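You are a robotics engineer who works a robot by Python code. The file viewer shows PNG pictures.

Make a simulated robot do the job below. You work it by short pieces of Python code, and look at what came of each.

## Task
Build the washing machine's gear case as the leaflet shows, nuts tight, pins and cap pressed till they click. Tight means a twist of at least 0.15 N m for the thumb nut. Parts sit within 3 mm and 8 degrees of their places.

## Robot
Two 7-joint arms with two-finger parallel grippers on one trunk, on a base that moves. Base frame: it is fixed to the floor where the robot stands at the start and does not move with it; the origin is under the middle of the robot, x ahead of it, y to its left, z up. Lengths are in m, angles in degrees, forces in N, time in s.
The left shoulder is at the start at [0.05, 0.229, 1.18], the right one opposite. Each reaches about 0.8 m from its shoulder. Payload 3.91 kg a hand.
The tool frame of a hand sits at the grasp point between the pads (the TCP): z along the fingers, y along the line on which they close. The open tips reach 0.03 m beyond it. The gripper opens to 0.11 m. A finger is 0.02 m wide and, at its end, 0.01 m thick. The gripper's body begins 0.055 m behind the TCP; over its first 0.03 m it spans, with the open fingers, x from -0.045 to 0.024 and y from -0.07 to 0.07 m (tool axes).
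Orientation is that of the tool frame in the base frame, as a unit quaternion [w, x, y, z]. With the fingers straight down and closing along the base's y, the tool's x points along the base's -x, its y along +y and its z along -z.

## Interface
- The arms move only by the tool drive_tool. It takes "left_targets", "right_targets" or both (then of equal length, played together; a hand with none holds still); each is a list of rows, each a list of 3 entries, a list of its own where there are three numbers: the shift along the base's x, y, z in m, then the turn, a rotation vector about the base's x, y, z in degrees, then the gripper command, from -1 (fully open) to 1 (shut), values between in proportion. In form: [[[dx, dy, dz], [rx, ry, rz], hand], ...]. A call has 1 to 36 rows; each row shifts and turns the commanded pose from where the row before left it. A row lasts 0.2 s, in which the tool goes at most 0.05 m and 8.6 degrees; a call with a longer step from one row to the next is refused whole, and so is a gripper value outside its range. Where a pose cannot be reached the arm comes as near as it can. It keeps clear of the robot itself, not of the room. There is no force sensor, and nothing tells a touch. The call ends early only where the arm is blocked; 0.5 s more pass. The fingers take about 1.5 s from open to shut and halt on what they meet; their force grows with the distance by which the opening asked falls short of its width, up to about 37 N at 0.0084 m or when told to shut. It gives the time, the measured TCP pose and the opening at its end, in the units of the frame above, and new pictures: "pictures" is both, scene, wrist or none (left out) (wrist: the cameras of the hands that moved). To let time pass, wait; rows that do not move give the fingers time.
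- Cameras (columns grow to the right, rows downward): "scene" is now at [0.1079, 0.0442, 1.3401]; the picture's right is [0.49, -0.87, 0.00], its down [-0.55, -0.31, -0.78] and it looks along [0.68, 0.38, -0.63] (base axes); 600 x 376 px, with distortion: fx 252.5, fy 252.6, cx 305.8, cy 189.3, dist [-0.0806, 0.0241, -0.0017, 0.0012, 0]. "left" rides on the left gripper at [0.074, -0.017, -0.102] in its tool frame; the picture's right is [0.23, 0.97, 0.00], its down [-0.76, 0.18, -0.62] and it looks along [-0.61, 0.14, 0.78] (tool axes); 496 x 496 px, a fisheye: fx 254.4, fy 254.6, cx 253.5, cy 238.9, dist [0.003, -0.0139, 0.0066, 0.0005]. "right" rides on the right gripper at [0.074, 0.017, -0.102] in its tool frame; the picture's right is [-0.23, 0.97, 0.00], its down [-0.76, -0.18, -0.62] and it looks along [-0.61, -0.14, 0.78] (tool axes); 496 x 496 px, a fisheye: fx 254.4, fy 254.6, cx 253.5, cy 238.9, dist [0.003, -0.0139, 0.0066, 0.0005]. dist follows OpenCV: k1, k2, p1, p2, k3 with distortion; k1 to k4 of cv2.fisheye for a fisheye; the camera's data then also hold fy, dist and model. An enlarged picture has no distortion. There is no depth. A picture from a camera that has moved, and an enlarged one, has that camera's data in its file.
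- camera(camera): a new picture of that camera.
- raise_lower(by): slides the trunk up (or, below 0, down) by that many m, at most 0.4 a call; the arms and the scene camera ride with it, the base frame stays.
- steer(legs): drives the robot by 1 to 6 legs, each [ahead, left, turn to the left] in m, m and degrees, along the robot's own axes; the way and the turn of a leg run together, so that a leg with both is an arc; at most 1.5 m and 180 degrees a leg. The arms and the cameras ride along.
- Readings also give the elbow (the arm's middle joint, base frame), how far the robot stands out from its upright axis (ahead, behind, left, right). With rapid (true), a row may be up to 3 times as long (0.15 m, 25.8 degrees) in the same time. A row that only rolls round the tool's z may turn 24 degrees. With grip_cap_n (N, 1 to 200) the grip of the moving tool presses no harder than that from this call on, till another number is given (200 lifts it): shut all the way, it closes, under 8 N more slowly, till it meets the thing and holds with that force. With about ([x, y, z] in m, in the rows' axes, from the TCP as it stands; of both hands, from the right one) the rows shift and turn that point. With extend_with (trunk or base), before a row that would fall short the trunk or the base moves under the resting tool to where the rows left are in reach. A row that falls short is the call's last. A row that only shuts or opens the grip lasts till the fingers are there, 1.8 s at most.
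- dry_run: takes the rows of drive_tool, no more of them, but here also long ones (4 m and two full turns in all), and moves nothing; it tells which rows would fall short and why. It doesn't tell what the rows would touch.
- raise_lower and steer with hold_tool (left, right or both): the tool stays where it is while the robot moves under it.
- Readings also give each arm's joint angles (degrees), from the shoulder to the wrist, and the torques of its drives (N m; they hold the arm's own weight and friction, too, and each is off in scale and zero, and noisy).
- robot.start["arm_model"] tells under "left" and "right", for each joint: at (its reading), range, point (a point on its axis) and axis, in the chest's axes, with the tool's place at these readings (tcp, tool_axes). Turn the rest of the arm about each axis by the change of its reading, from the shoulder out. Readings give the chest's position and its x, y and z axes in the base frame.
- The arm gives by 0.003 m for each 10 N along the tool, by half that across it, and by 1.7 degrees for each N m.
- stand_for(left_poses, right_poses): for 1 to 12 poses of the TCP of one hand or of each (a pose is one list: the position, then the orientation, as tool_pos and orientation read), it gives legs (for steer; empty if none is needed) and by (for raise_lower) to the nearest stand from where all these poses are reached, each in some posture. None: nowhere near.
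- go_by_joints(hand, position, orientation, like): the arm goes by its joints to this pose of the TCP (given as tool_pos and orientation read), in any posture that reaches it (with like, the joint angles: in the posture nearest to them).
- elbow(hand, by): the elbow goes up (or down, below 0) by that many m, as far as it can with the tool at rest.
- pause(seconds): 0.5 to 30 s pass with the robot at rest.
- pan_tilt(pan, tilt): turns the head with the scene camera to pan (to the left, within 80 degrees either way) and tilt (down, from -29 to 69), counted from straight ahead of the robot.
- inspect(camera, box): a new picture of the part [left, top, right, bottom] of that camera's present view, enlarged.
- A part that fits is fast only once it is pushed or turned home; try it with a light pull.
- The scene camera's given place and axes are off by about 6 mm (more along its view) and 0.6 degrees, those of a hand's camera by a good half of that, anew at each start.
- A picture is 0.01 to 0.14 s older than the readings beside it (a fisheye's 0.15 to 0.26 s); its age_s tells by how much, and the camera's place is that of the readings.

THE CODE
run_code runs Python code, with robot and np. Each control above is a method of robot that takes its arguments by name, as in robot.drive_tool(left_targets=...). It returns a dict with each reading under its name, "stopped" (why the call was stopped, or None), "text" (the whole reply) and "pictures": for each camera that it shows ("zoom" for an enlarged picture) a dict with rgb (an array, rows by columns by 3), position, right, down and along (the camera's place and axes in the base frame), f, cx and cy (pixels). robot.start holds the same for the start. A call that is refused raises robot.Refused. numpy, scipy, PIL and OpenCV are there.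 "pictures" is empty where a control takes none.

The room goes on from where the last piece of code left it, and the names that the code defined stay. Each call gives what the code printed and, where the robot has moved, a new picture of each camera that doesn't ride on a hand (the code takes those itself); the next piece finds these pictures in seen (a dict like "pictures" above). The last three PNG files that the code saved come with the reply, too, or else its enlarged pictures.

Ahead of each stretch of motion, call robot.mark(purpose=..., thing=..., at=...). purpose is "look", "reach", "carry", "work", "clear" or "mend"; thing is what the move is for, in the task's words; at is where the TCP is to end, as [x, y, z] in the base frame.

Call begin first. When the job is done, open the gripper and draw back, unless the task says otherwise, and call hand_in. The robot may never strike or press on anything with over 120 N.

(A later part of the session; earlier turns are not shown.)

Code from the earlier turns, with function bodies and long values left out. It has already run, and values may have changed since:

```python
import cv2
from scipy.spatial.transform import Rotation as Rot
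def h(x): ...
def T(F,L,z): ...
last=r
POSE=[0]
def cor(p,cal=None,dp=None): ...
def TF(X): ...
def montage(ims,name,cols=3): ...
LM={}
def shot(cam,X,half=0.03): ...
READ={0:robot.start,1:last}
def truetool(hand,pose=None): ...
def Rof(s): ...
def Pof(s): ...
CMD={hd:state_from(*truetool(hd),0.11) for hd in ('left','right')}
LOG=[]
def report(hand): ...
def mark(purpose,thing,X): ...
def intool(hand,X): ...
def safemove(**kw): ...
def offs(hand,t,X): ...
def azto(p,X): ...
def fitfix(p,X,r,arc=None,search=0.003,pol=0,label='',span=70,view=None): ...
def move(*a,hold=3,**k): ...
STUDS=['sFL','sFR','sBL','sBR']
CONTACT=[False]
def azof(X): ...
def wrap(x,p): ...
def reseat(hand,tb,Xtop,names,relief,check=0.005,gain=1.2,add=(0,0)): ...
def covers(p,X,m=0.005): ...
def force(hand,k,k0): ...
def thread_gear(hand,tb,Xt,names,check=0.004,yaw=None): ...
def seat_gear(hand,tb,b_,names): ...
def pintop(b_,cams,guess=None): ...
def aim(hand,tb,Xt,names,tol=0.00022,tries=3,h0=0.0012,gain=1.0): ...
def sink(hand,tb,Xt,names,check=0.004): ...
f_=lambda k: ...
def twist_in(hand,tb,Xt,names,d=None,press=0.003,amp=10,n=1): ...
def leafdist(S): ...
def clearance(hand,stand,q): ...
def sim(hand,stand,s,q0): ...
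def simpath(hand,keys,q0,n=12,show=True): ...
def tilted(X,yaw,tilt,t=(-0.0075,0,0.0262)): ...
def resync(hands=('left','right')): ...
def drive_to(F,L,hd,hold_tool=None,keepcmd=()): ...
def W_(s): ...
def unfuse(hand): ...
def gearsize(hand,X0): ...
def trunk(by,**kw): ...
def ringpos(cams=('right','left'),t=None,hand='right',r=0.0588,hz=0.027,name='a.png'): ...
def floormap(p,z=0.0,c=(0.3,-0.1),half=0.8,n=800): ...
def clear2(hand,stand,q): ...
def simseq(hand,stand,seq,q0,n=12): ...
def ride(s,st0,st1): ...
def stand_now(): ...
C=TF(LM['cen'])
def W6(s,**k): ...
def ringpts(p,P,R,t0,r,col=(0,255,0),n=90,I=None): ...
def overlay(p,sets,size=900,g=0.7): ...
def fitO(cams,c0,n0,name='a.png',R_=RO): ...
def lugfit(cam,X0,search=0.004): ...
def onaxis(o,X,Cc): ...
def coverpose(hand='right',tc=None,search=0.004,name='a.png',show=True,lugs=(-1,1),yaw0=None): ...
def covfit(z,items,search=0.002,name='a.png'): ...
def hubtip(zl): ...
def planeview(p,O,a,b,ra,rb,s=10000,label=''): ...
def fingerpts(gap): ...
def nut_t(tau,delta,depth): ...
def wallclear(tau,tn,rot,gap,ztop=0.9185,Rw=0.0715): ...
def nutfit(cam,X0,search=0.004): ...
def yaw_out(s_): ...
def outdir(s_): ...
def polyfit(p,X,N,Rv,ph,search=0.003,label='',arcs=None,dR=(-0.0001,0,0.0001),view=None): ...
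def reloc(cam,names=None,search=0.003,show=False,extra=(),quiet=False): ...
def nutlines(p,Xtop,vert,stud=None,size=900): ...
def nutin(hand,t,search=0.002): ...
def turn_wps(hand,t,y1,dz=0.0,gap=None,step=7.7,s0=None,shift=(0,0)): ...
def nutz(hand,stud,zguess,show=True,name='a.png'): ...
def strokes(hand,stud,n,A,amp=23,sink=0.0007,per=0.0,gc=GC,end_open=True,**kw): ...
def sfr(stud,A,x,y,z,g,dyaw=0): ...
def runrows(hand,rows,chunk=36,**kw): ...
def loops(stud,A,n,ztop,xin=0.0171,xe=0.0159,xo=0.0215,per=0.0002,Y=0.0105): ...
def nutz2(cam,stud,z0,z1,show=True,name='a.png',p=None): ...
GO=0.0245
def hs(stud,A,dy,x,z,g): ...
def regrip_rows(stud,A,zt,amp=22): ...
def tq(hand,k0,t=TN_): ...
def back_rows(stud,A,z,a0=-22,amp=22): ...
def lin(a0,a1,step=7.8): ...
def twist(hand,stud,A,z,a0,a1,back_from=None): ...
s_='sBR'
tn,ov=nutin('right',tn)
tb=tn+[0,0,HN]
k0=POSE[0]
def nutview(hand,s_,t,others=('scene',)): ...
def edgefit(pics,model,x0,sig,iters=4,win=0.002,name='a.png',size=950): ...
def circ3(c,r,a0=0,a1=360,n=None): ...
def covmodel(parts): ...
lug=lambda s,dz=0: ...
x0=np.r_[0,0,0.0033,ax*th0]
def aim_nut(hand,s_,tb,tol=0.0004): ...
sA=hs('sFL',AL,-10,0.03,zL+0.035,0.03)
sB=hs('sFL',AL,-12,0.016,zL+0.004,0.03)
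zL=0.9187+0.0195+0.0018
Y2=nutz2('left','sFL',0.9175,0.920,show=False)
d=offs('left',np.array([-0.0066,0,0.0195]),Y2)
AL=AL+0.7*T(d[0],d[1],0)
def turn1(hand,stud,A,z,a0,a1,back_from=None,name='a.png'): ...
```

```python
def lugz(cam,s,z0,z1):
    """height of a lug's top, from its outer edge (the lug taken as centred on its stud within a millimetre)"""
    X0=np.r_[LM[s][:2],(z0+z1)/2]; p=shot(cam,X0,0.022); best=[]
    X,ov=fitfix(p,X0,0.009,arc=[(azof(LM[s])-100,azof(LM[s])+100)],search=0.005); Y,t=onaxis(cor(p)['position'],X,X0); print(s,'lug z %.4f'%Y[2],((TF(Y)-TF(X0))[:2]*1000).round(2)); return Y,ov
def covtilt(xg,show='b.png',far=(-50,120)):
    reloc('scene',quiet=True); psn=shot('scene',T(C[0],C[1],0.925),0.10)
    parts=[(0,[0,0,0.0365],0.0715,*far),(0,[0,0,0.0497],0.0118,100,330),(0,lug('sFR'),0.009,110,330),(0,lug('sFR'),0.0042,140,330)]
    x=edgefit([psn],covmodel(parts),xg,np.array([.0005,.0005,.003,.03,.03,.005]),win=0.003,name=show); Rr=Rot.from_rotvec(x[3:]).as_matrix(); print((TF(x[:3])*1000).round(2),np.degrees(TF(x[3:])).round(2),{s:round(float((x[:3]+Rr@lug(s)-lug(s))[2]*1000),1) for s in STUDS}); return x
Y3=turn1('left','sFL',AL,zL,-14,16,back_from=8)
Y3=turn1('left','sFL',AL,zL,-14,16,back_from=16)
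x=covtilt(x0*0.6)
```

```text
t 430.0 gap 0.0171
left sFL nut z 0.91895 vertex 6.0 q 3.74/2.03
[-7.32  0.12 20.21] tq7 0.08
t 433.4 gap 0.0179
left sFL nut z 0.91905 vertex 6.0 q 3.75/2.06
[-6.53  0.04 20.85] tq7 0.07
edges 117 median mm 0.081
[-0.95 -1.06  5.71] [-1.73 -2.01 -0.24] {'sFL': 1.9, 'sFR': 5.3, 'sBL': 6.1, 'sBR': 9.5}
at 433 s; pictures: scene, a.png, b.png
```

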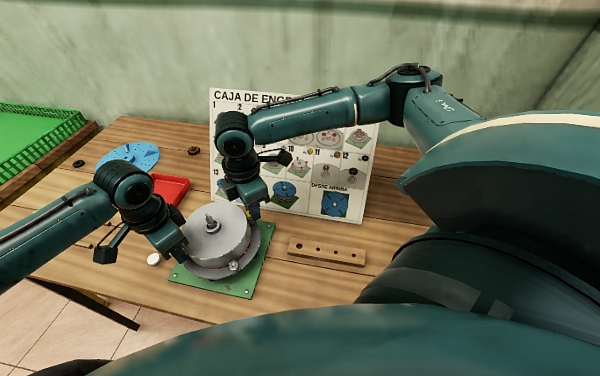

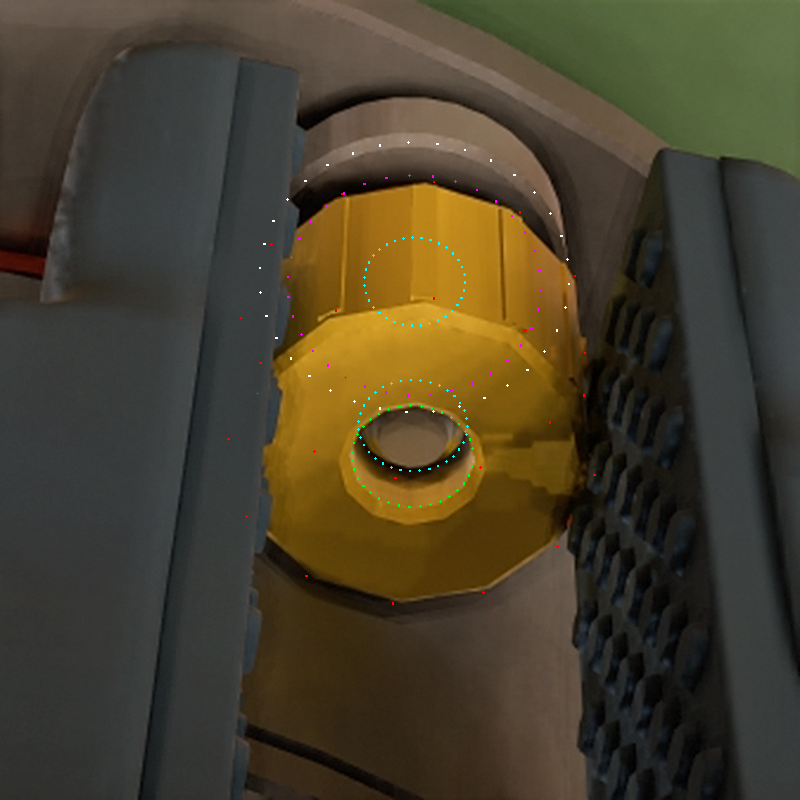

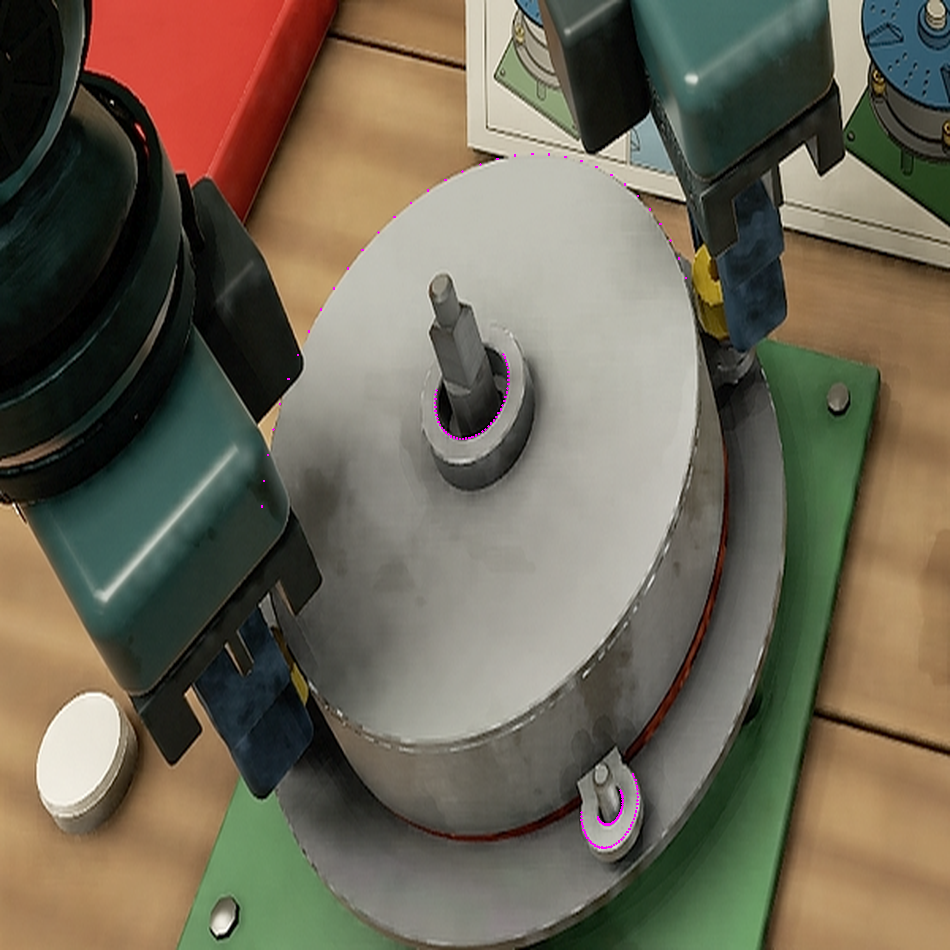

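```python
af=16
for i in range(5):
    Y3=turn1('left','sFL',AL,zL,-16,17,back_from=af); af=17
    if i>=1:
        x=covtilt(np.r_[x[:2],x[2]*0.6,x[3:]*0.6]); tl=np.degrees(np.hypot(*x[3:5]))
        if tl<0.45: break
```

```text
t 436.8 gap 0.0181
left sFL nut z 0.91895 vertex 10.5 q 3.97/2.25
[-7.71 -0.03 20.57] tq7 0.02
t 440.2 gap 0.0173
left sFL nut z 0.91915 vertex 7.5 q 3.87/2.04
[-7.77  0.16 19.98] tq7 0.05
edges 105 median mm 0.088
[-0.98 -0.98  3.43] [-0.38 -0.4  -0.2 ] {'sFL': 2.6, 'sFR': 3.4, 'sBL': 3.5, 'sBR': 4.2}
t 443.6 gap 0.0174
left sFL nut z 0.91915 vertex 18.0 q 3.77/2.00
[-7.35 -0.2  19.67] tq7 0.09
edges 110 median mm 0.106
[-0.94 -1.11  2.91] [ 0.02 -0.15 -0.25] {'sFL': 2.8, 'sFR': 2.7, 'sBL': 3.1, 'sBR': 3.0}
at 444 s; pictures: scene, a.png, b.png
```

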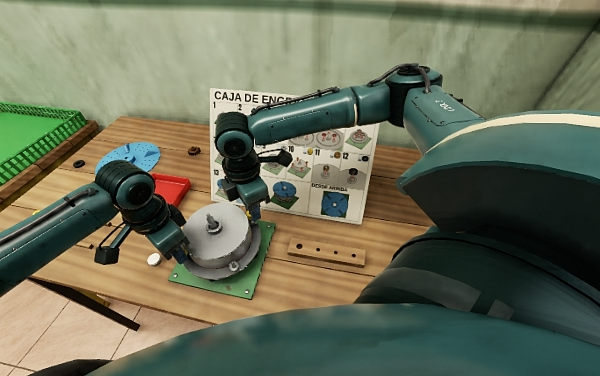

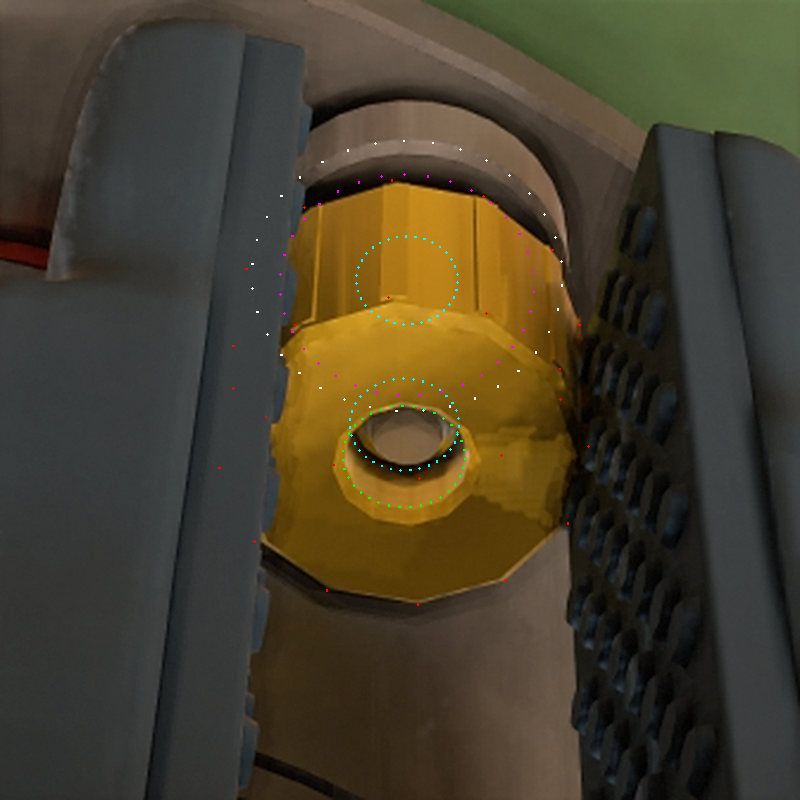

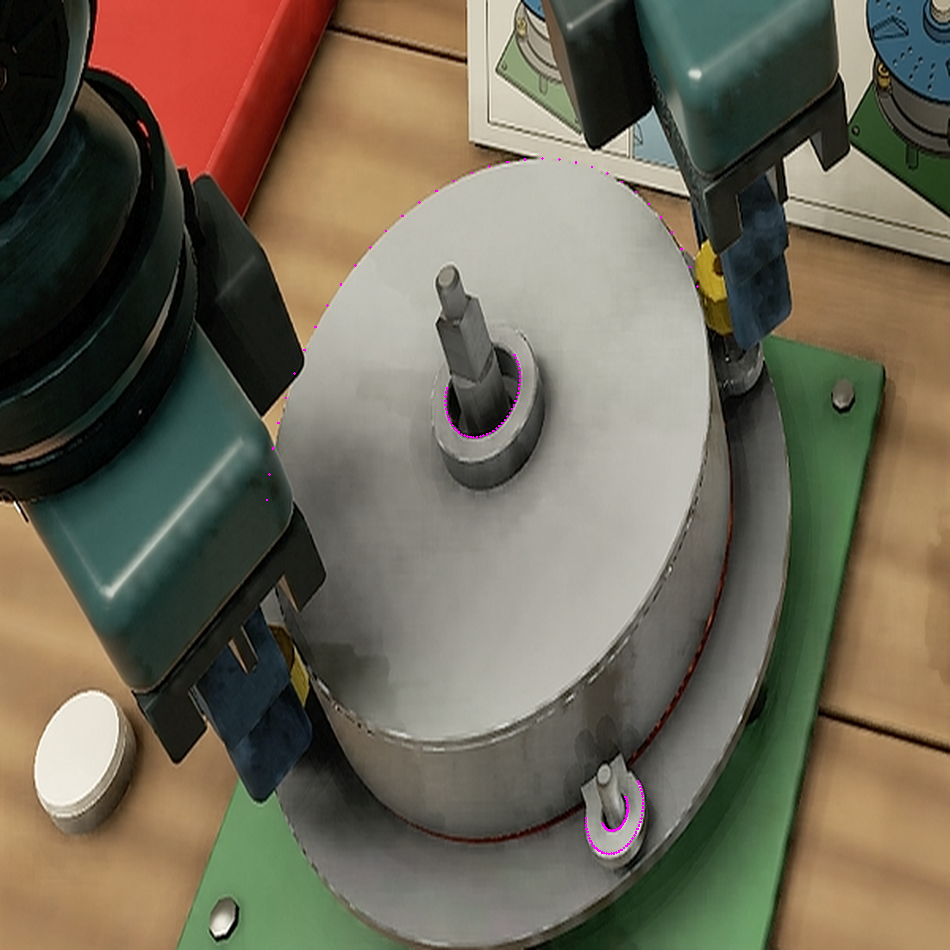

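```python
runrows('left',[hs('sFL',AL,17,0.0068,zL,0.026)]+[hs('sFL',AL,a,0.0068,zL,0.026) for a in (12,)]*2)
mark('carry','thumb nut',Pof(CMD['right'])-[0,0,0.008])
reloc('right',quiet=True); d=offs('right',tb,LM['sBR']-[0,0,0.011]); k1=POSE[0]; CONTACT[0]=True
move(right=[dict(dF=d[0]*0.5,dL=d[1]*0.5,dz=d[2]-0.001,v=0.003)],smooth=1); CONTACT[0]=False
reloc('right',quiet=True); d=offs('right',tb,LM['sBR']); print(force('right',POSE[0],k0)[0]); nutin('right',tn); reloc('scene',quiet=True); reloc('left',quiet=True)
ims=[]
for cam,s in (('left','sFL'),('right','sBR'),('scene','sFR')):
    X0=np.r_[LM[s][:2],0.9014]; p=shot(cam,X0,0.02); a=azto(p,X0); X,ov=fitfix(p,X0,0.009,arc=[(a-65,a+65)] if cam!='scene' else [(azof(LM[s])-110,azof(LM[s])+110)],search=0.0015,view=0.014); v=X-X0; u=outdir(s)
    print(s,(TF(v)[:2]*1000).round(2),'radial %.2f tang %.2f'%(v@u*1000,v@np.cross([0,0,1],u)*1000)); ims.append(cv2.resize(ov,(660,660)))
montage(ims,'a.png',3)
```

```text
t 444.6 gap 0.0262
target - part (F,L,z) mm [-0.12  0.18 -7.49] | true-cmd [-0.47 -1.11 -0.77] tilt [ 0.12 -0.05]
right cmd [  0.735    0.1169   0.9446 133.9624   0.       0.       0.    ] | meas-cmd mm [-2.2 -0.9 -0.4] deg [-0.1 -0.1 -0. ] gap 0.0174 q [74, 49, -91, 107, 76, -81, -22]
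target - part (F,L,z) mm [ 0.25 -0.36 12.22] | true-cmd [-0.87 -0.56 -0.96] tilt [-0.08 -0.02]
[ 0.5645 -1.4252 -1.3012]
nut in tool [-7.65 -0.18 21.06] [0.0033]
sFL [ 0.16 -0.02] radial -0.13 tang -0.10
sBR [-0.52 -0.86] radial 0.26 tang -0.97
sFR [-1.3  -0.76] radial 1.46 tang -0.35
at 446 s; pictures: scene, a.png
```

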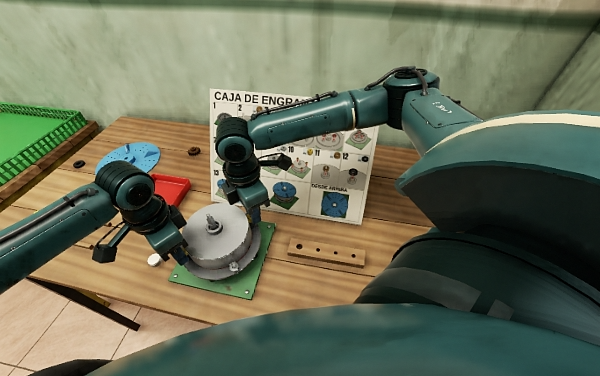

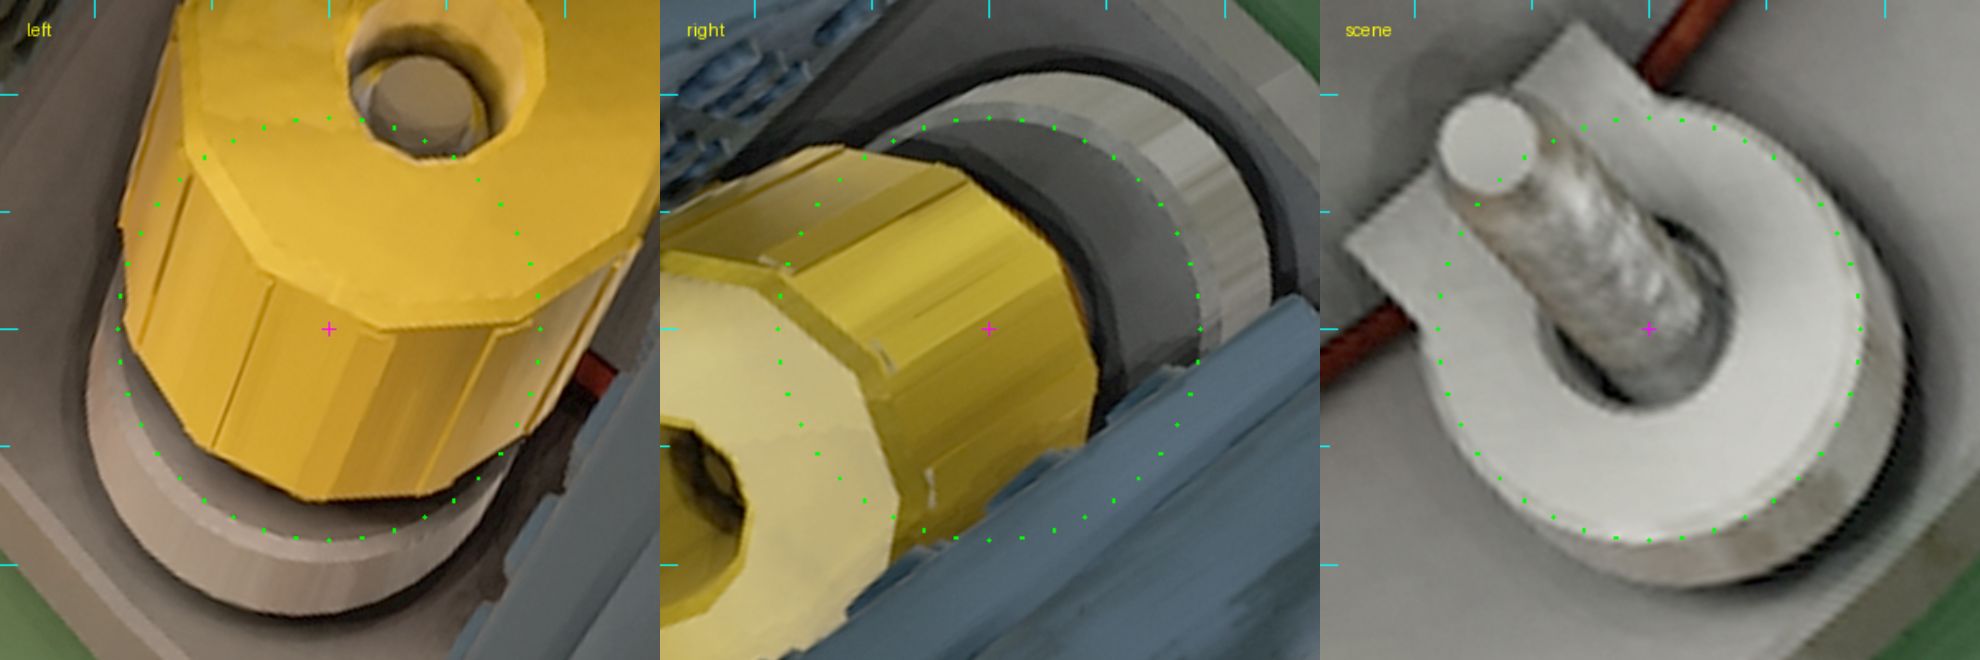

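```python
import inspect as _i
from PIL import Image
ims=[robot.camera(camera=c)['pictures'][c]['rgb'] for c in ('scene','left','right')]
Image.fromarray(cv2.resize(ims[0],None,fx=2,fy=2,interpolation=cv2.INTER_CUBIC)).save('a.png')
Image.fromarray(np.hstack([cv2.resize(i,None,fx=1.6,fy=1.6,interpolation=cv2.INTER_CUBIC) for i in ims[1:]])).save('b.png')
print(CMD); print(AL); print({k:(TF(v)*1000).round(2) for k,v in LM.items()})
```

```text
{'left': array([  0.6097,   0.2443,   0.94  , -34.1124,   0.    ,   0.    ,   0.026 ]), 'right': array([  0.735 ,   0.1169,   0.9446, 133.9624,   0.    ,   0.    ,   0.    ])}
[0.4828 0.4509 0.9188]
{'bF': array([701.84, 196.91, 898.41]), 'bR': array([671.63, 146.85, 898.33]), 'bN': array([643.37, 198.07, 898.39]), 'cen': array([672.29, 180.62, 896.35]), 'sBL': array([731.38, 237.55, 917.  ]), 'sBR': array([729.21, 121.61, 917.  ]), 'sFL': array([615.44, 239.73, 917.  ]), 'sFR': array([613.26, 123.78, 917.  ]), 'cBL': array([759.39, 264.96, 848.61]), 'cBR': array([756.5 ,  93.18, 848.96]), 'cFR': array([584.6 ,  96.55, 848.5 ]), 'cFL': array([587.84, 268.41, 848.07]), 'nutA': array([551.78, 335.63, 857.46]), 'cap': array([614.13, 338.6 , 852.19]), 'gearL': array([631.12, 428.73, 859.37]), 'sun': array([709.06,   4.84, 895.59]), 'pin1': array([707.44, -40.88, 875.37]), 'pin2': array([706.66, -82.96, 875.39]), 'nutB': array([736.57, 568.89, 857.5 ]), 'nutC': array([670.55, 744.02, 857.34]), 'seal': array([879.61, 799.87, 850.34]), 'w2': array([ 575.15, -197.53,  850.61]), 'w3': array([ 574.2 , -247.6 ,  850.61]), 'w1': array([ 576.11, -147.36,  850.84]), 'gearR': array([ 667.36, -355.98,  859.98]), 'cover': array([ 792.67, -319.12,  900.  ]), 'bushA': array([942.65, 346.36, 850.74]), 'bushB': array([1140.45,  380.74,  851.24]), 'puls':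 array([923.54, 637.69, 857.52]), 'shaft': array([595.65, -12.15, 925.96]), 'pin3': array([ 705.81, -125.02,  875.58]), 'gearBrown': array([1011.04,  429.83,  860.  ]), 'bush1': array([672.47, 180.58, 902.39]), 'sunIn': array([672.08, 180.62, 925.51]), 'P1': array([708.16, -40.21, 873.96]), 'P2': array([707.51, -82.2 , 873.6 ]), 'P3': array([ 706.67, -124.25,  873.62]), 'TF': array([699.24, 195.91, 928.61]), 'TR': array([670.4 , 145.13, 928.71]), 'TN': array([643.5 , 197.98, 928.57]), 'gearB': array([1070.59,  144.76,  858.75]), 'nutD': array([1067.73, -175.91,  859.33]), 'oring': array([1043.9 , -323.28,  843.  ]), 'coverC': array([ 792.67, -319.12,  900.  ]), 'tipR': array([672.44, 181.3 , 991.09]), 'kFL': array([587.95, 268.26, 849.  ]), 'kFR': array([584.73,  96.3 , 849.  ]), 'kBL': array([759.92, 265.04, 849.  ]), 'kBR': array([756.69,  93.07, 849.  ]), 'tmp': array([1068.97, -176.54,  857.5 ])}
at 446 s; pictures: a.png, b.png
```

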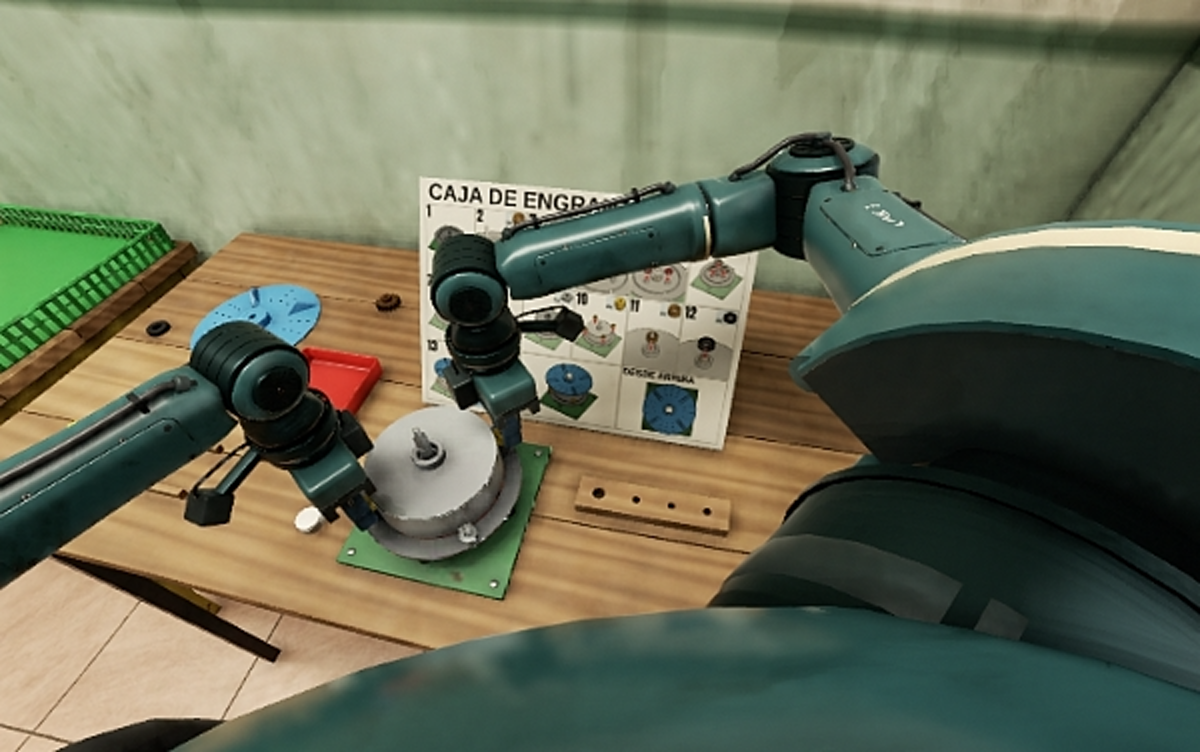

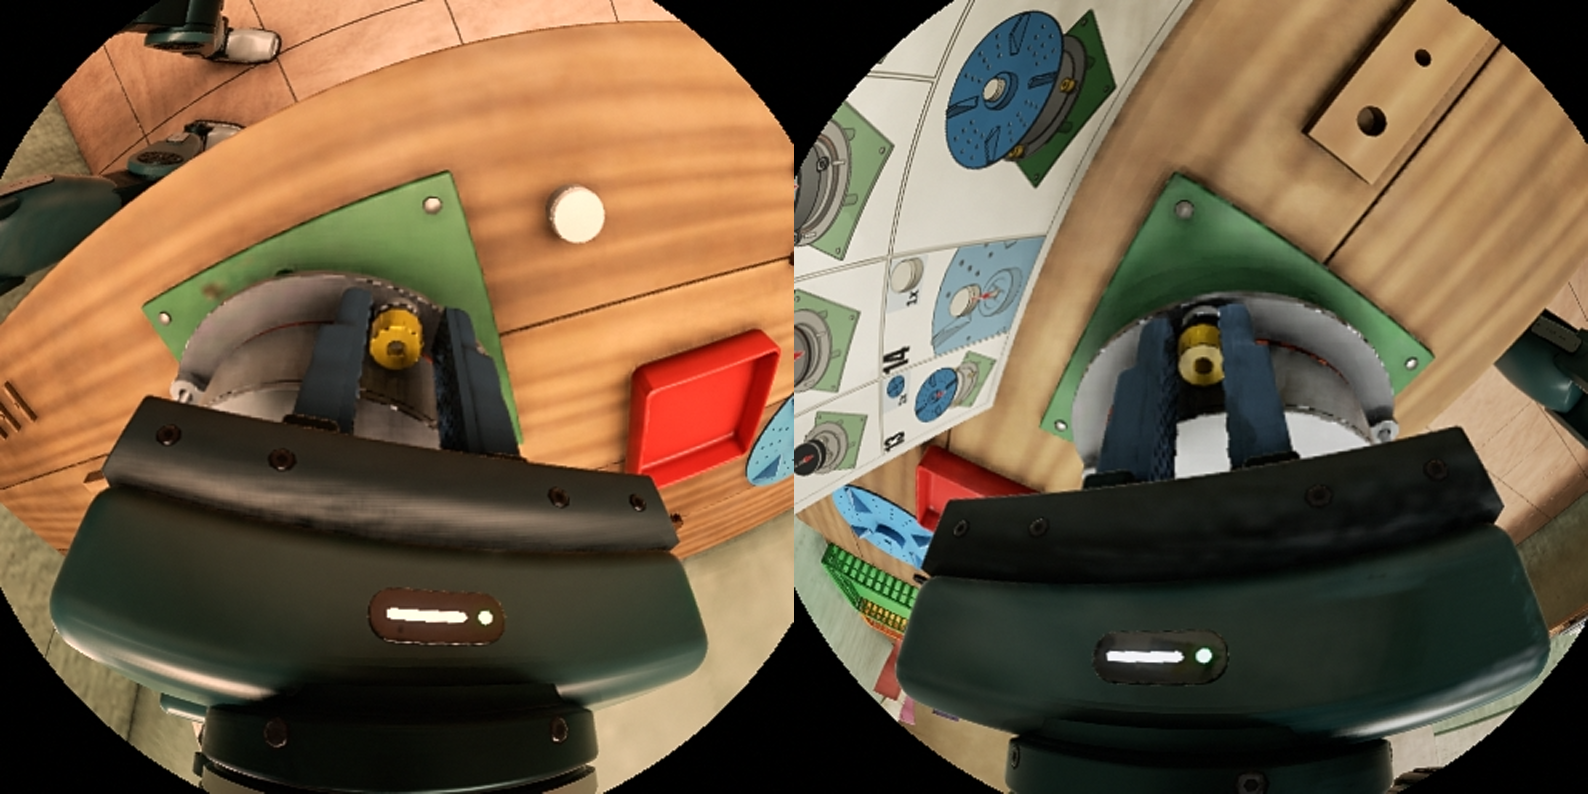

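```python
reloc('right'); Y=nutz2('right','sBR',0.9205,0.9255); print((intool('right',Y)*1000).round(2), tn, tb)
d=offs('right',tn,Y)
print(last['right_joint angles'],last['right_finger_gap'])
```

```text
right [('kFR', 0.02), ('kBL', 0.02), ('kBR', 0.04)] dp [ 1.1  0.7 -0.2] [-0.04 -0.01  0.08]
right sBR nut z 0.92300 vertex 7.5 q 4.37/1.77
[-7.22 -0.12 20.63] [-0.0077 -0.0002  0.0211] [-0.0077 -0.0002  0.0389]
target - part (F,L,z) mm [ 0.26 -0.39  0.43] | true-cmd [-0.85 -0.54 -0.97] tilt [-0.08 -0.01]
[74.0, 48.7, -91.0, 107.1, 75.9, -80.8, -22.4] 0.0174
at 446 s; pictures: a.png
```

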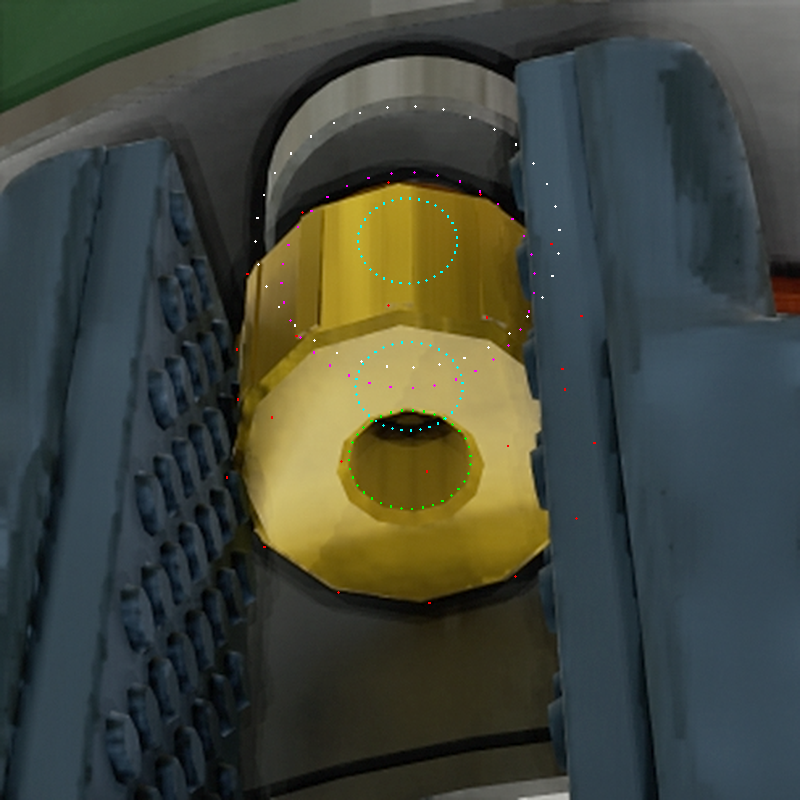

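```python
s='sBR'; AR=Pof(CMD['right'])+Rof(CMD['right'])@np.array([-0.0073,-0.0001,0]); print(TF(AR)-TF(LM[s]))
z0=CMD['right'][2]
mark('work','thumb nut',Pof(hs(s,AR,-17,0.0073,z0-0.001,0)))
rows=[hs(s,AR,0,0.0073,z0-0.0008,0)]+[hs(s,AR,a,0.0073,z0-0.001,0) for a in (-6,-12,-17)]
rows+=[rows[-1]]*2
runrows('right',rows)
reloc('right'); Y=nutz2('right',s,0.9205,0.9255); print((intool('right',Y)*1000).round(2)); d=offs('right',tn,Y); print(force('right',POSE[0],POSE[0]-1))
```

```text
[0.0008 0.0006 0.0276]
t 447.4 gap 0.0174
right [('kFR', 0.02), ('kBR', 0.01)] dp [ 0.1 -0.7 -0. ] [-0.01 -0.02  0.06]
right sBR nut z 0.92300 vertex 21.0 q 4.18/1.87
[-7.37 -0.28 20.88]
target - part (F,L,z) mm [ 0.21 -0.25  0.18] | true-cmd [-0.98 -0.82  0.26] tilt [ 0.06 -0.14]
(array([-1.0703, -0.6316, -1.8127]), array([-1.2 ,  0.77, -0.69, -0.21,  0.18, -0.16, -0.01]))
at 447 s; pictures: scene, a.png
```

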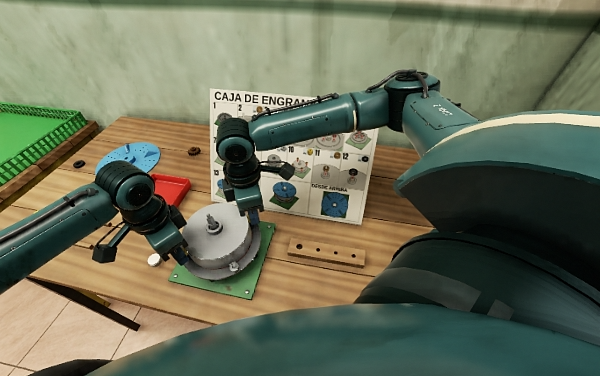

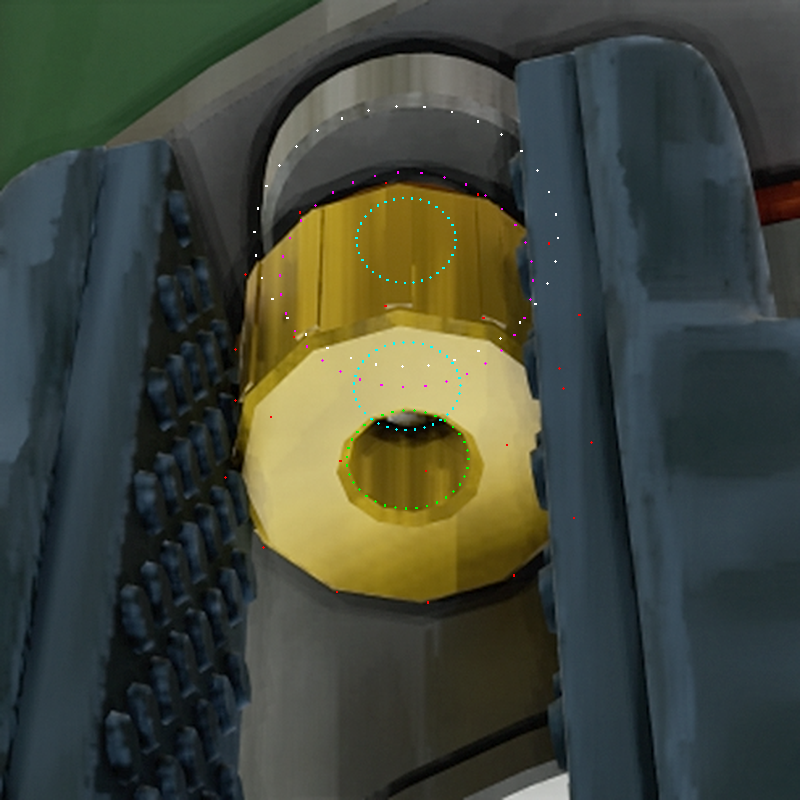

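```python
zt=0.9237; z=zt+0.0205
mark('work','thumb nut',Pof(sfr(s,AR,0.0205,-0.011,zt+0.016,0)))
rows=[hs(s,AR,-17,0.0073,z,GO),hs(s,AR,-12,0.013,z,GO),hs(s,AR,-6,0.019,z,GO),sfr(s,AR,0.0235,0,z-0.001,GO),sfr(s,AR,0.0235,0,z-0.001,0),sfr(s,AR,0.0225,-0.0095,z-0.002,0)]
rows[0][:6]=CMD['right'][:6]
rows+=loops(s,AR,4,zt,per=0.00029)
rows+=[rows[-1]]*2
runrows('right',rows,grip_cap_n=200)
reloc('right'); Y=nutz2('right',s,0.9195,0.9245); print((intool('right',Y)*1000).round(2))
reloc('scene'); Y=nutz2('scene',s,0.9195,0.9245,name='b.png')
```

```text
t 455.8 gap 0.0
right [('kFR', 0.04), ('kBL', 0.04), ('kBR', 0.05)] dp [1.1 1.4 0.3] [-0.07  0.02 -0.  ]
right sBR nut z 0.92230 vertex 27.0 q 3.43/1.53
[-20.33  12.34  17.86]
scene [('kFL', 0.02), ('kFR', 0.03), ('kBR', 0.01), ('sFR', 0.03)] dp [0.1 0.1 0.1] [0.01 0.03 0.01]
scene sBR nut z 0.92245 vertex 24.0 q 5.82/2.47
at 456 s; pictures: scene, a.png, b.png
```

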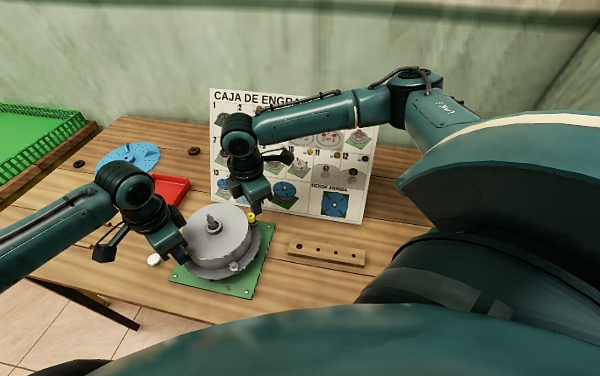

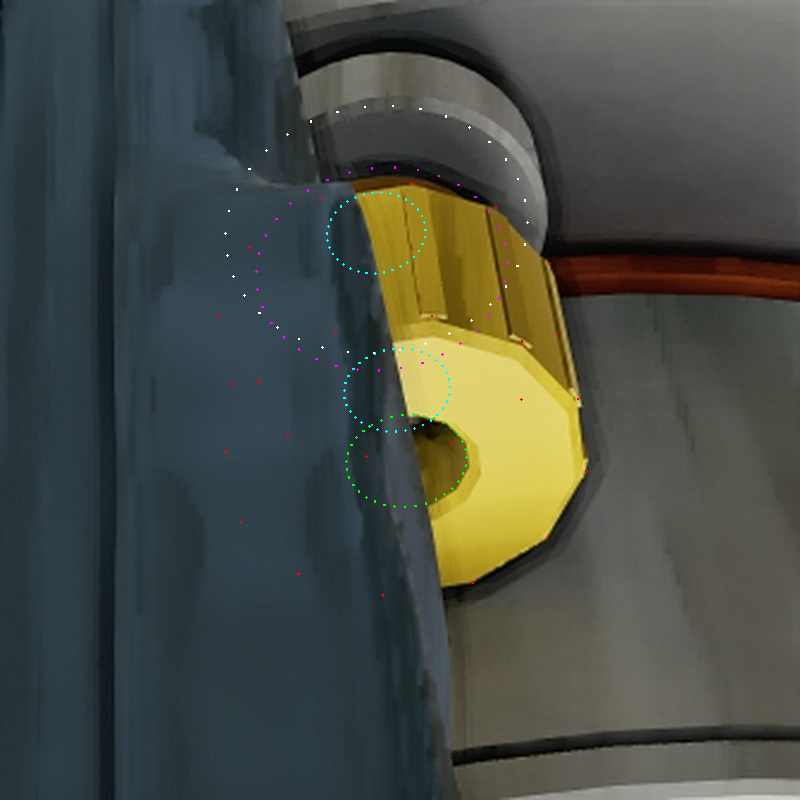

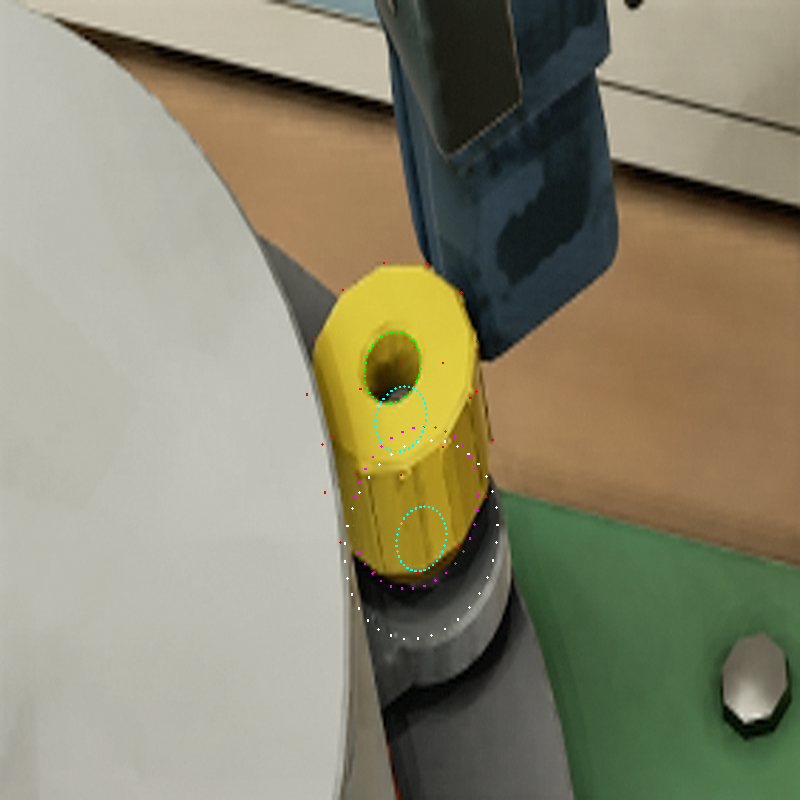

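```python
rows=loops(s,AR,5,0.9228,per=0.00028); rows+=[rows[-1]]
runrows('right',rows)
reloc('right'); Y=nutz2('right',s,0.9185,0.9235); print((intool('right',Y)*1000).round(2))
reloc('scene'); Y=nutz2('scene',s,0.9185,0.9235,name='b.png')
```

```text
t 463.5 gap 0.0
right [('kFR', 0.02), ('kBL', 0.03), ('kBR', 0.04)] dp [ 0.5  0.5 -1.3] [-0.05 -0.06  0.01]
right sBR nut z 0.92125 vertex 13.5 q 2.04/1.18
[-22.77   9.36  16.83]
scene [('kFL', 0.02), ('kFR', 0.04), ('kBR', 0.01), ('sFR', 0.04)] dp [0.1 0.1 0.1] [0.01 0.04 0.  ]
scene sBR nut z 0.92145 vertex 18.0 q 5.93/2.54
at 463 s; pictures: scene, a.png, b.png
```

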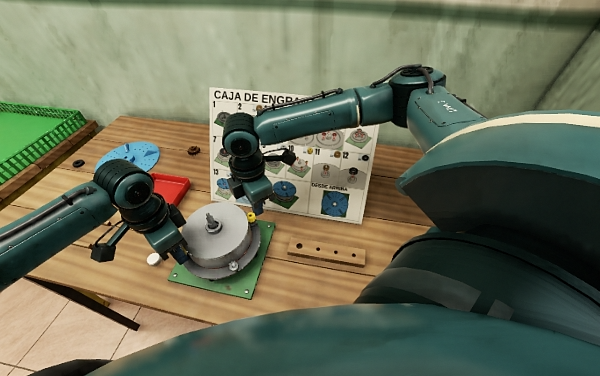

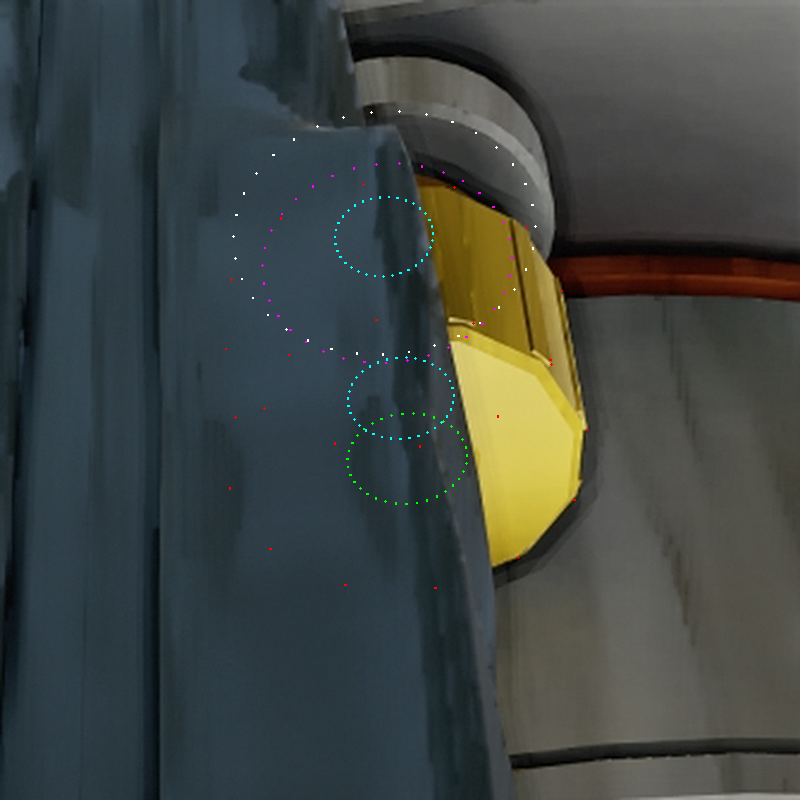

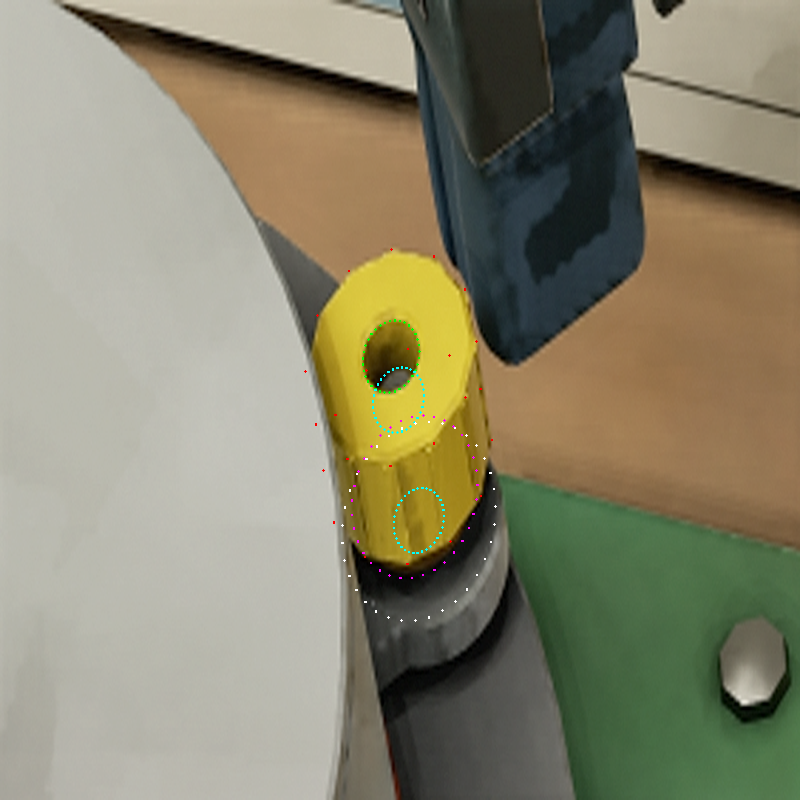

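```python
rows=loops(s,AR,6,0.9218,xin=0.0166,xe=0.0152,per=0.00025); rows+=[rows[-1]]*2
runrows('right',rows)
reloc('right'); Y=nutz2('right',s,0.918,0.922); print((intool('right',Y)*1000).round(2))
reloc('scene'); Y=nutz2('scene',s,0.918,0.922,name='b.png')
```

```text
t 472.6 gap 0.0
right [('kFR', 0.03), ('kBL', 0.03), ('kBR', 0.04)] dp [-0.3  0.5  0.1] [-0.1   0.04 -0.01]
right sBR nut z 0.92050 vertex 6.0 q 1.84/1.13
[-22.02   7.    16.36]
scene [('kFL', 0.01), ('kFR', 0.02), ('kBR', 0.0), ('sFR', 0.03)] dp [0.1 0.  0.1] [0.01 0.03 0.01]
scene sBR nut z 0.92070 vertex 6.0 q 6.03/2.91
at 473 s; pictures: scene, a.png, b.png
```

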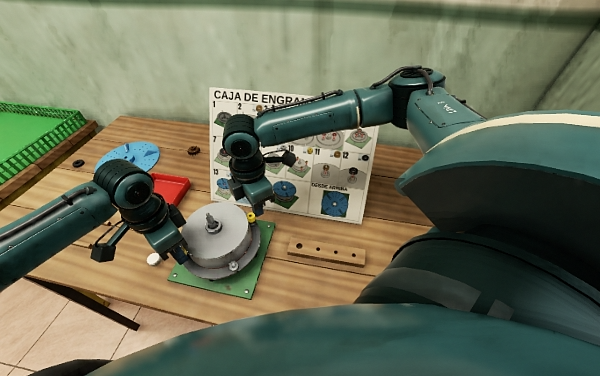

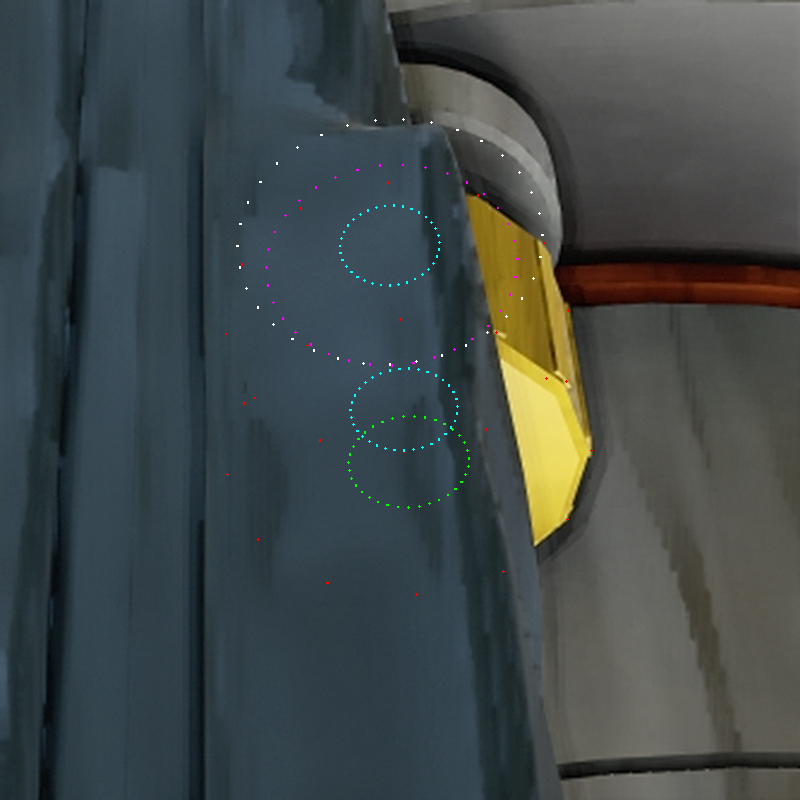

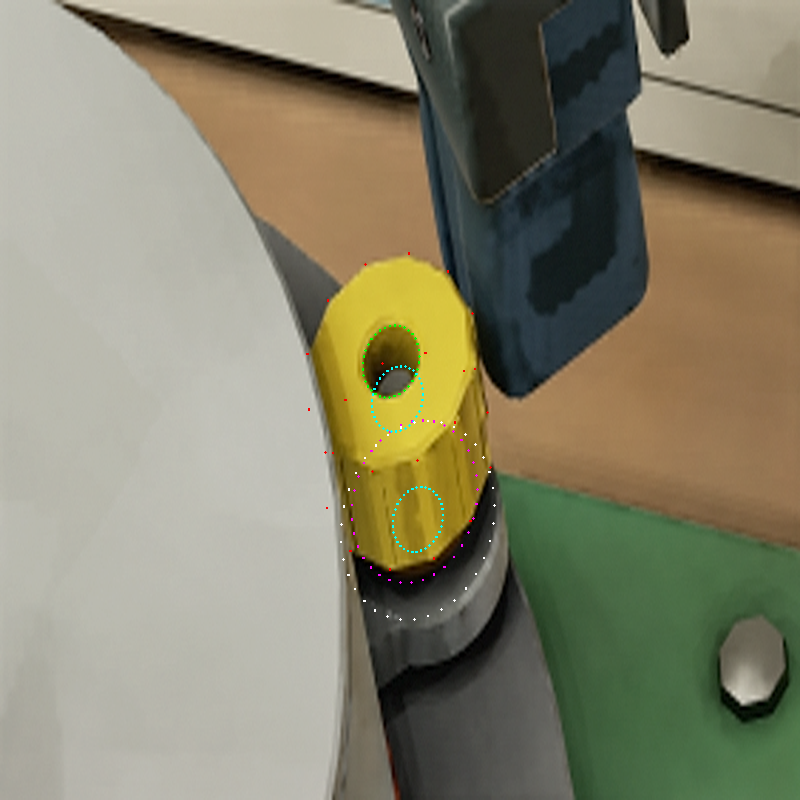

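```python
d=offs('right',[0,0,0],Y); report('right'); print(last['right_joint angles'])
for k in range(POSE[0]-8,POSE[0]+1):
    r=READ[k]; print(k,r['time_s'],(TF(r['right_tool_pos'])*1000).round(1),r['right_joint angles'],np.round(r['chest position'],4))
print(CMD['right']); print(LOG[-1])
```

```text
target - part (F,L,z) mm [-20.31  11.01 -16.17] | true-cmd [-2.59 -4.48 -2.18] tilt [-0.01 -0.04]
right cmd [  0.7521   0.1151   0.939  133.9624   0.       0.       0.    ] | meas-cmd mm [-2.3 -4.8 -1.7] deg [-0.   0.  -0.1] gap 0.0000 q [74, 50, -91, 106, 76, -80, -25]
[74.0, 50.4, -91.3, 105.8, 76.2, -79.8, -25.2]
201 440.2 [734.4 114.6 952. ] [74.9, 49.3, -90.6, 107.8, 76.8, -81.6, -22.4] [0.3218 0.0269 1.2473]
202 443.6 [734.4 114.6 952. ] [75.0, 49.3, -90.5, 107.9, 76.8, -81.6, -22.4] [0.3227 0.0268 1.2466]
203 444.6 [734.5 114.6 952. ] [74.9, 49.2, -90.6, 107.8, 76.8, -81.5, -22.4] [0.3229 0.0268 1.2479]
204 446.1 [732.7 116.  944.2] [74.0, 48.7, -91.0, 107.1, 75.9, -80.8, -22.4] [0.323  0.0267 1.2478]
205 447.4 [732.8 115.6 944. ] [72.6, 48.9, -89.3, 107.6, 75.2, -81.6, -5.5] [0.3228 0.0268 1.2478]
206 455.8 [751.3 115.1 940.2] [73.7, 49.8, -90.5, 104.6, 76.4, -80.1, -26.0] [0.3236 0.0268 1.247 ]
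207 463.5 [751.3 111.5 940.5] [74.6, 50.4, -91.6, 105.6, 76.6, -79.6, -25.5] [0.3228 0.0283 1.2444]
208 470.9 [747.9 113.7 938.3] [72.5, 49.6, -89.8, 105.3, 75.3, -80.4, -25.2] [0.3225 0.0272 1.2482]
209 472.6 [749.8 110.3 937.3] [74.0, 50.4, -91.3, 105.8, 76.2, -79.8, -25.2] [0.3235 0.0267 1.2449]
[  0.7521   0.1151   0.939  133.9624   0.       0.       0.    ]
time_s: 472.6
left_tool_pos: [0.4771, 0.4518, 0.9392]
left_orientation: [0.001, 0.105, 0.994, 0.006]
left_finger_gap: 0.0262
left_joint angles: [73.3, 8.1, -89.2, 81.2, 73.4, -85.8, -12.2]
left_joint torques: [13.11, -1.68, 6.61, 0.38, 0.03, 0.0, -0.01]
left_elbow: [0.1798, 0.4283, 1.1562]
right_tool_pos: [0.6559, 0.3797, 0.9373]
right_orientation: [-0.001, 0.978, -0.211, 0.0]
right_finger_gap: 0.0
right_joint angles: [74.0, 50.4, -91.3, 105.8, 76.2, -79.8, -25.2]
right_joint torques: [10.98, 1.14, 5.67, 0.77, -0.19, 0.02, -0.11]
right_elbow: [0.8296, 0.1433, 1.1857]
right joints allow a turn about the tool's z of: [200.0, -140.0]
trunk travel left (down, up): [-0.467, 0.036]
robot x, y, heading: [0.3251, 0.0287, 73.5]
stands out: [0.509, 0.295, 0.309, 0.517]
chest position: [0.3235, 0.0267, 1.2449]
chest axes: [[0.2816, 0.9595, 0.0], [-0.9595, 0.2816, 0.0], [0.0, 0.0, 1.0]]
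head pan, tilt: [-41.9, 48.0]
at 473 s; pictures: none, as the robot has not moved
```

```python
def anchor(hand,k=1.0):
    e=TF(truetool(hand)[0])-CMD[hand][:3]; CMD[hand][:3]+=k*e; print(hand,'anchored by',(e*1000).round(2)); return e
anchor('right'); AR=LM[s].copy()
rows=[sfr(s,AR,0.0205,-0.011,0.9207+0.0185,0)]+loops(s,AR,4,0.9207,per=0.00027); rows+=[rows[-1]]*2
runrows('right',rows)
reloc('right'); Y=nutz2('right',s,0.918,0.922); print((intool('right',Y)*1000).round(2)); offs('right',[0,0,0],Y)
reloc('scene'); Y=nutz2('scene',s,0.918,0.922,name='b.png')
```

```text
right anchored by [-2.59 -4.48 -2.18]
t 478.9 gap 0.0
right [('kFR', 0.02), ('kBL', 0.03), ('kBR', 0.03)] dp [ 0.5  0.2 -0.8] [-0.09 -0.01 -0.02]
right sBR nut z 0.92000 vertex 25.5 q 2.97/1.47
[-22.33  11.49  18.84]
target - part (F,L,z) mm [-23.75   8.1  -18.86] | true-cmd [ 1.6  -0.97  0.47] tilt [-0.05 -0.04]
scene [('kFL', 0.02), ('kFR', 0.03), ('kBR', 0.01), ('sFR', 0.03)] dp [0.1 0.  0.1] [0.01 0.03 0.01]
scene sBR nut z 0.91995 vertex 22.5 q 5.97/2.90
at 479 s; pictures: scene, a.png, b.png
```

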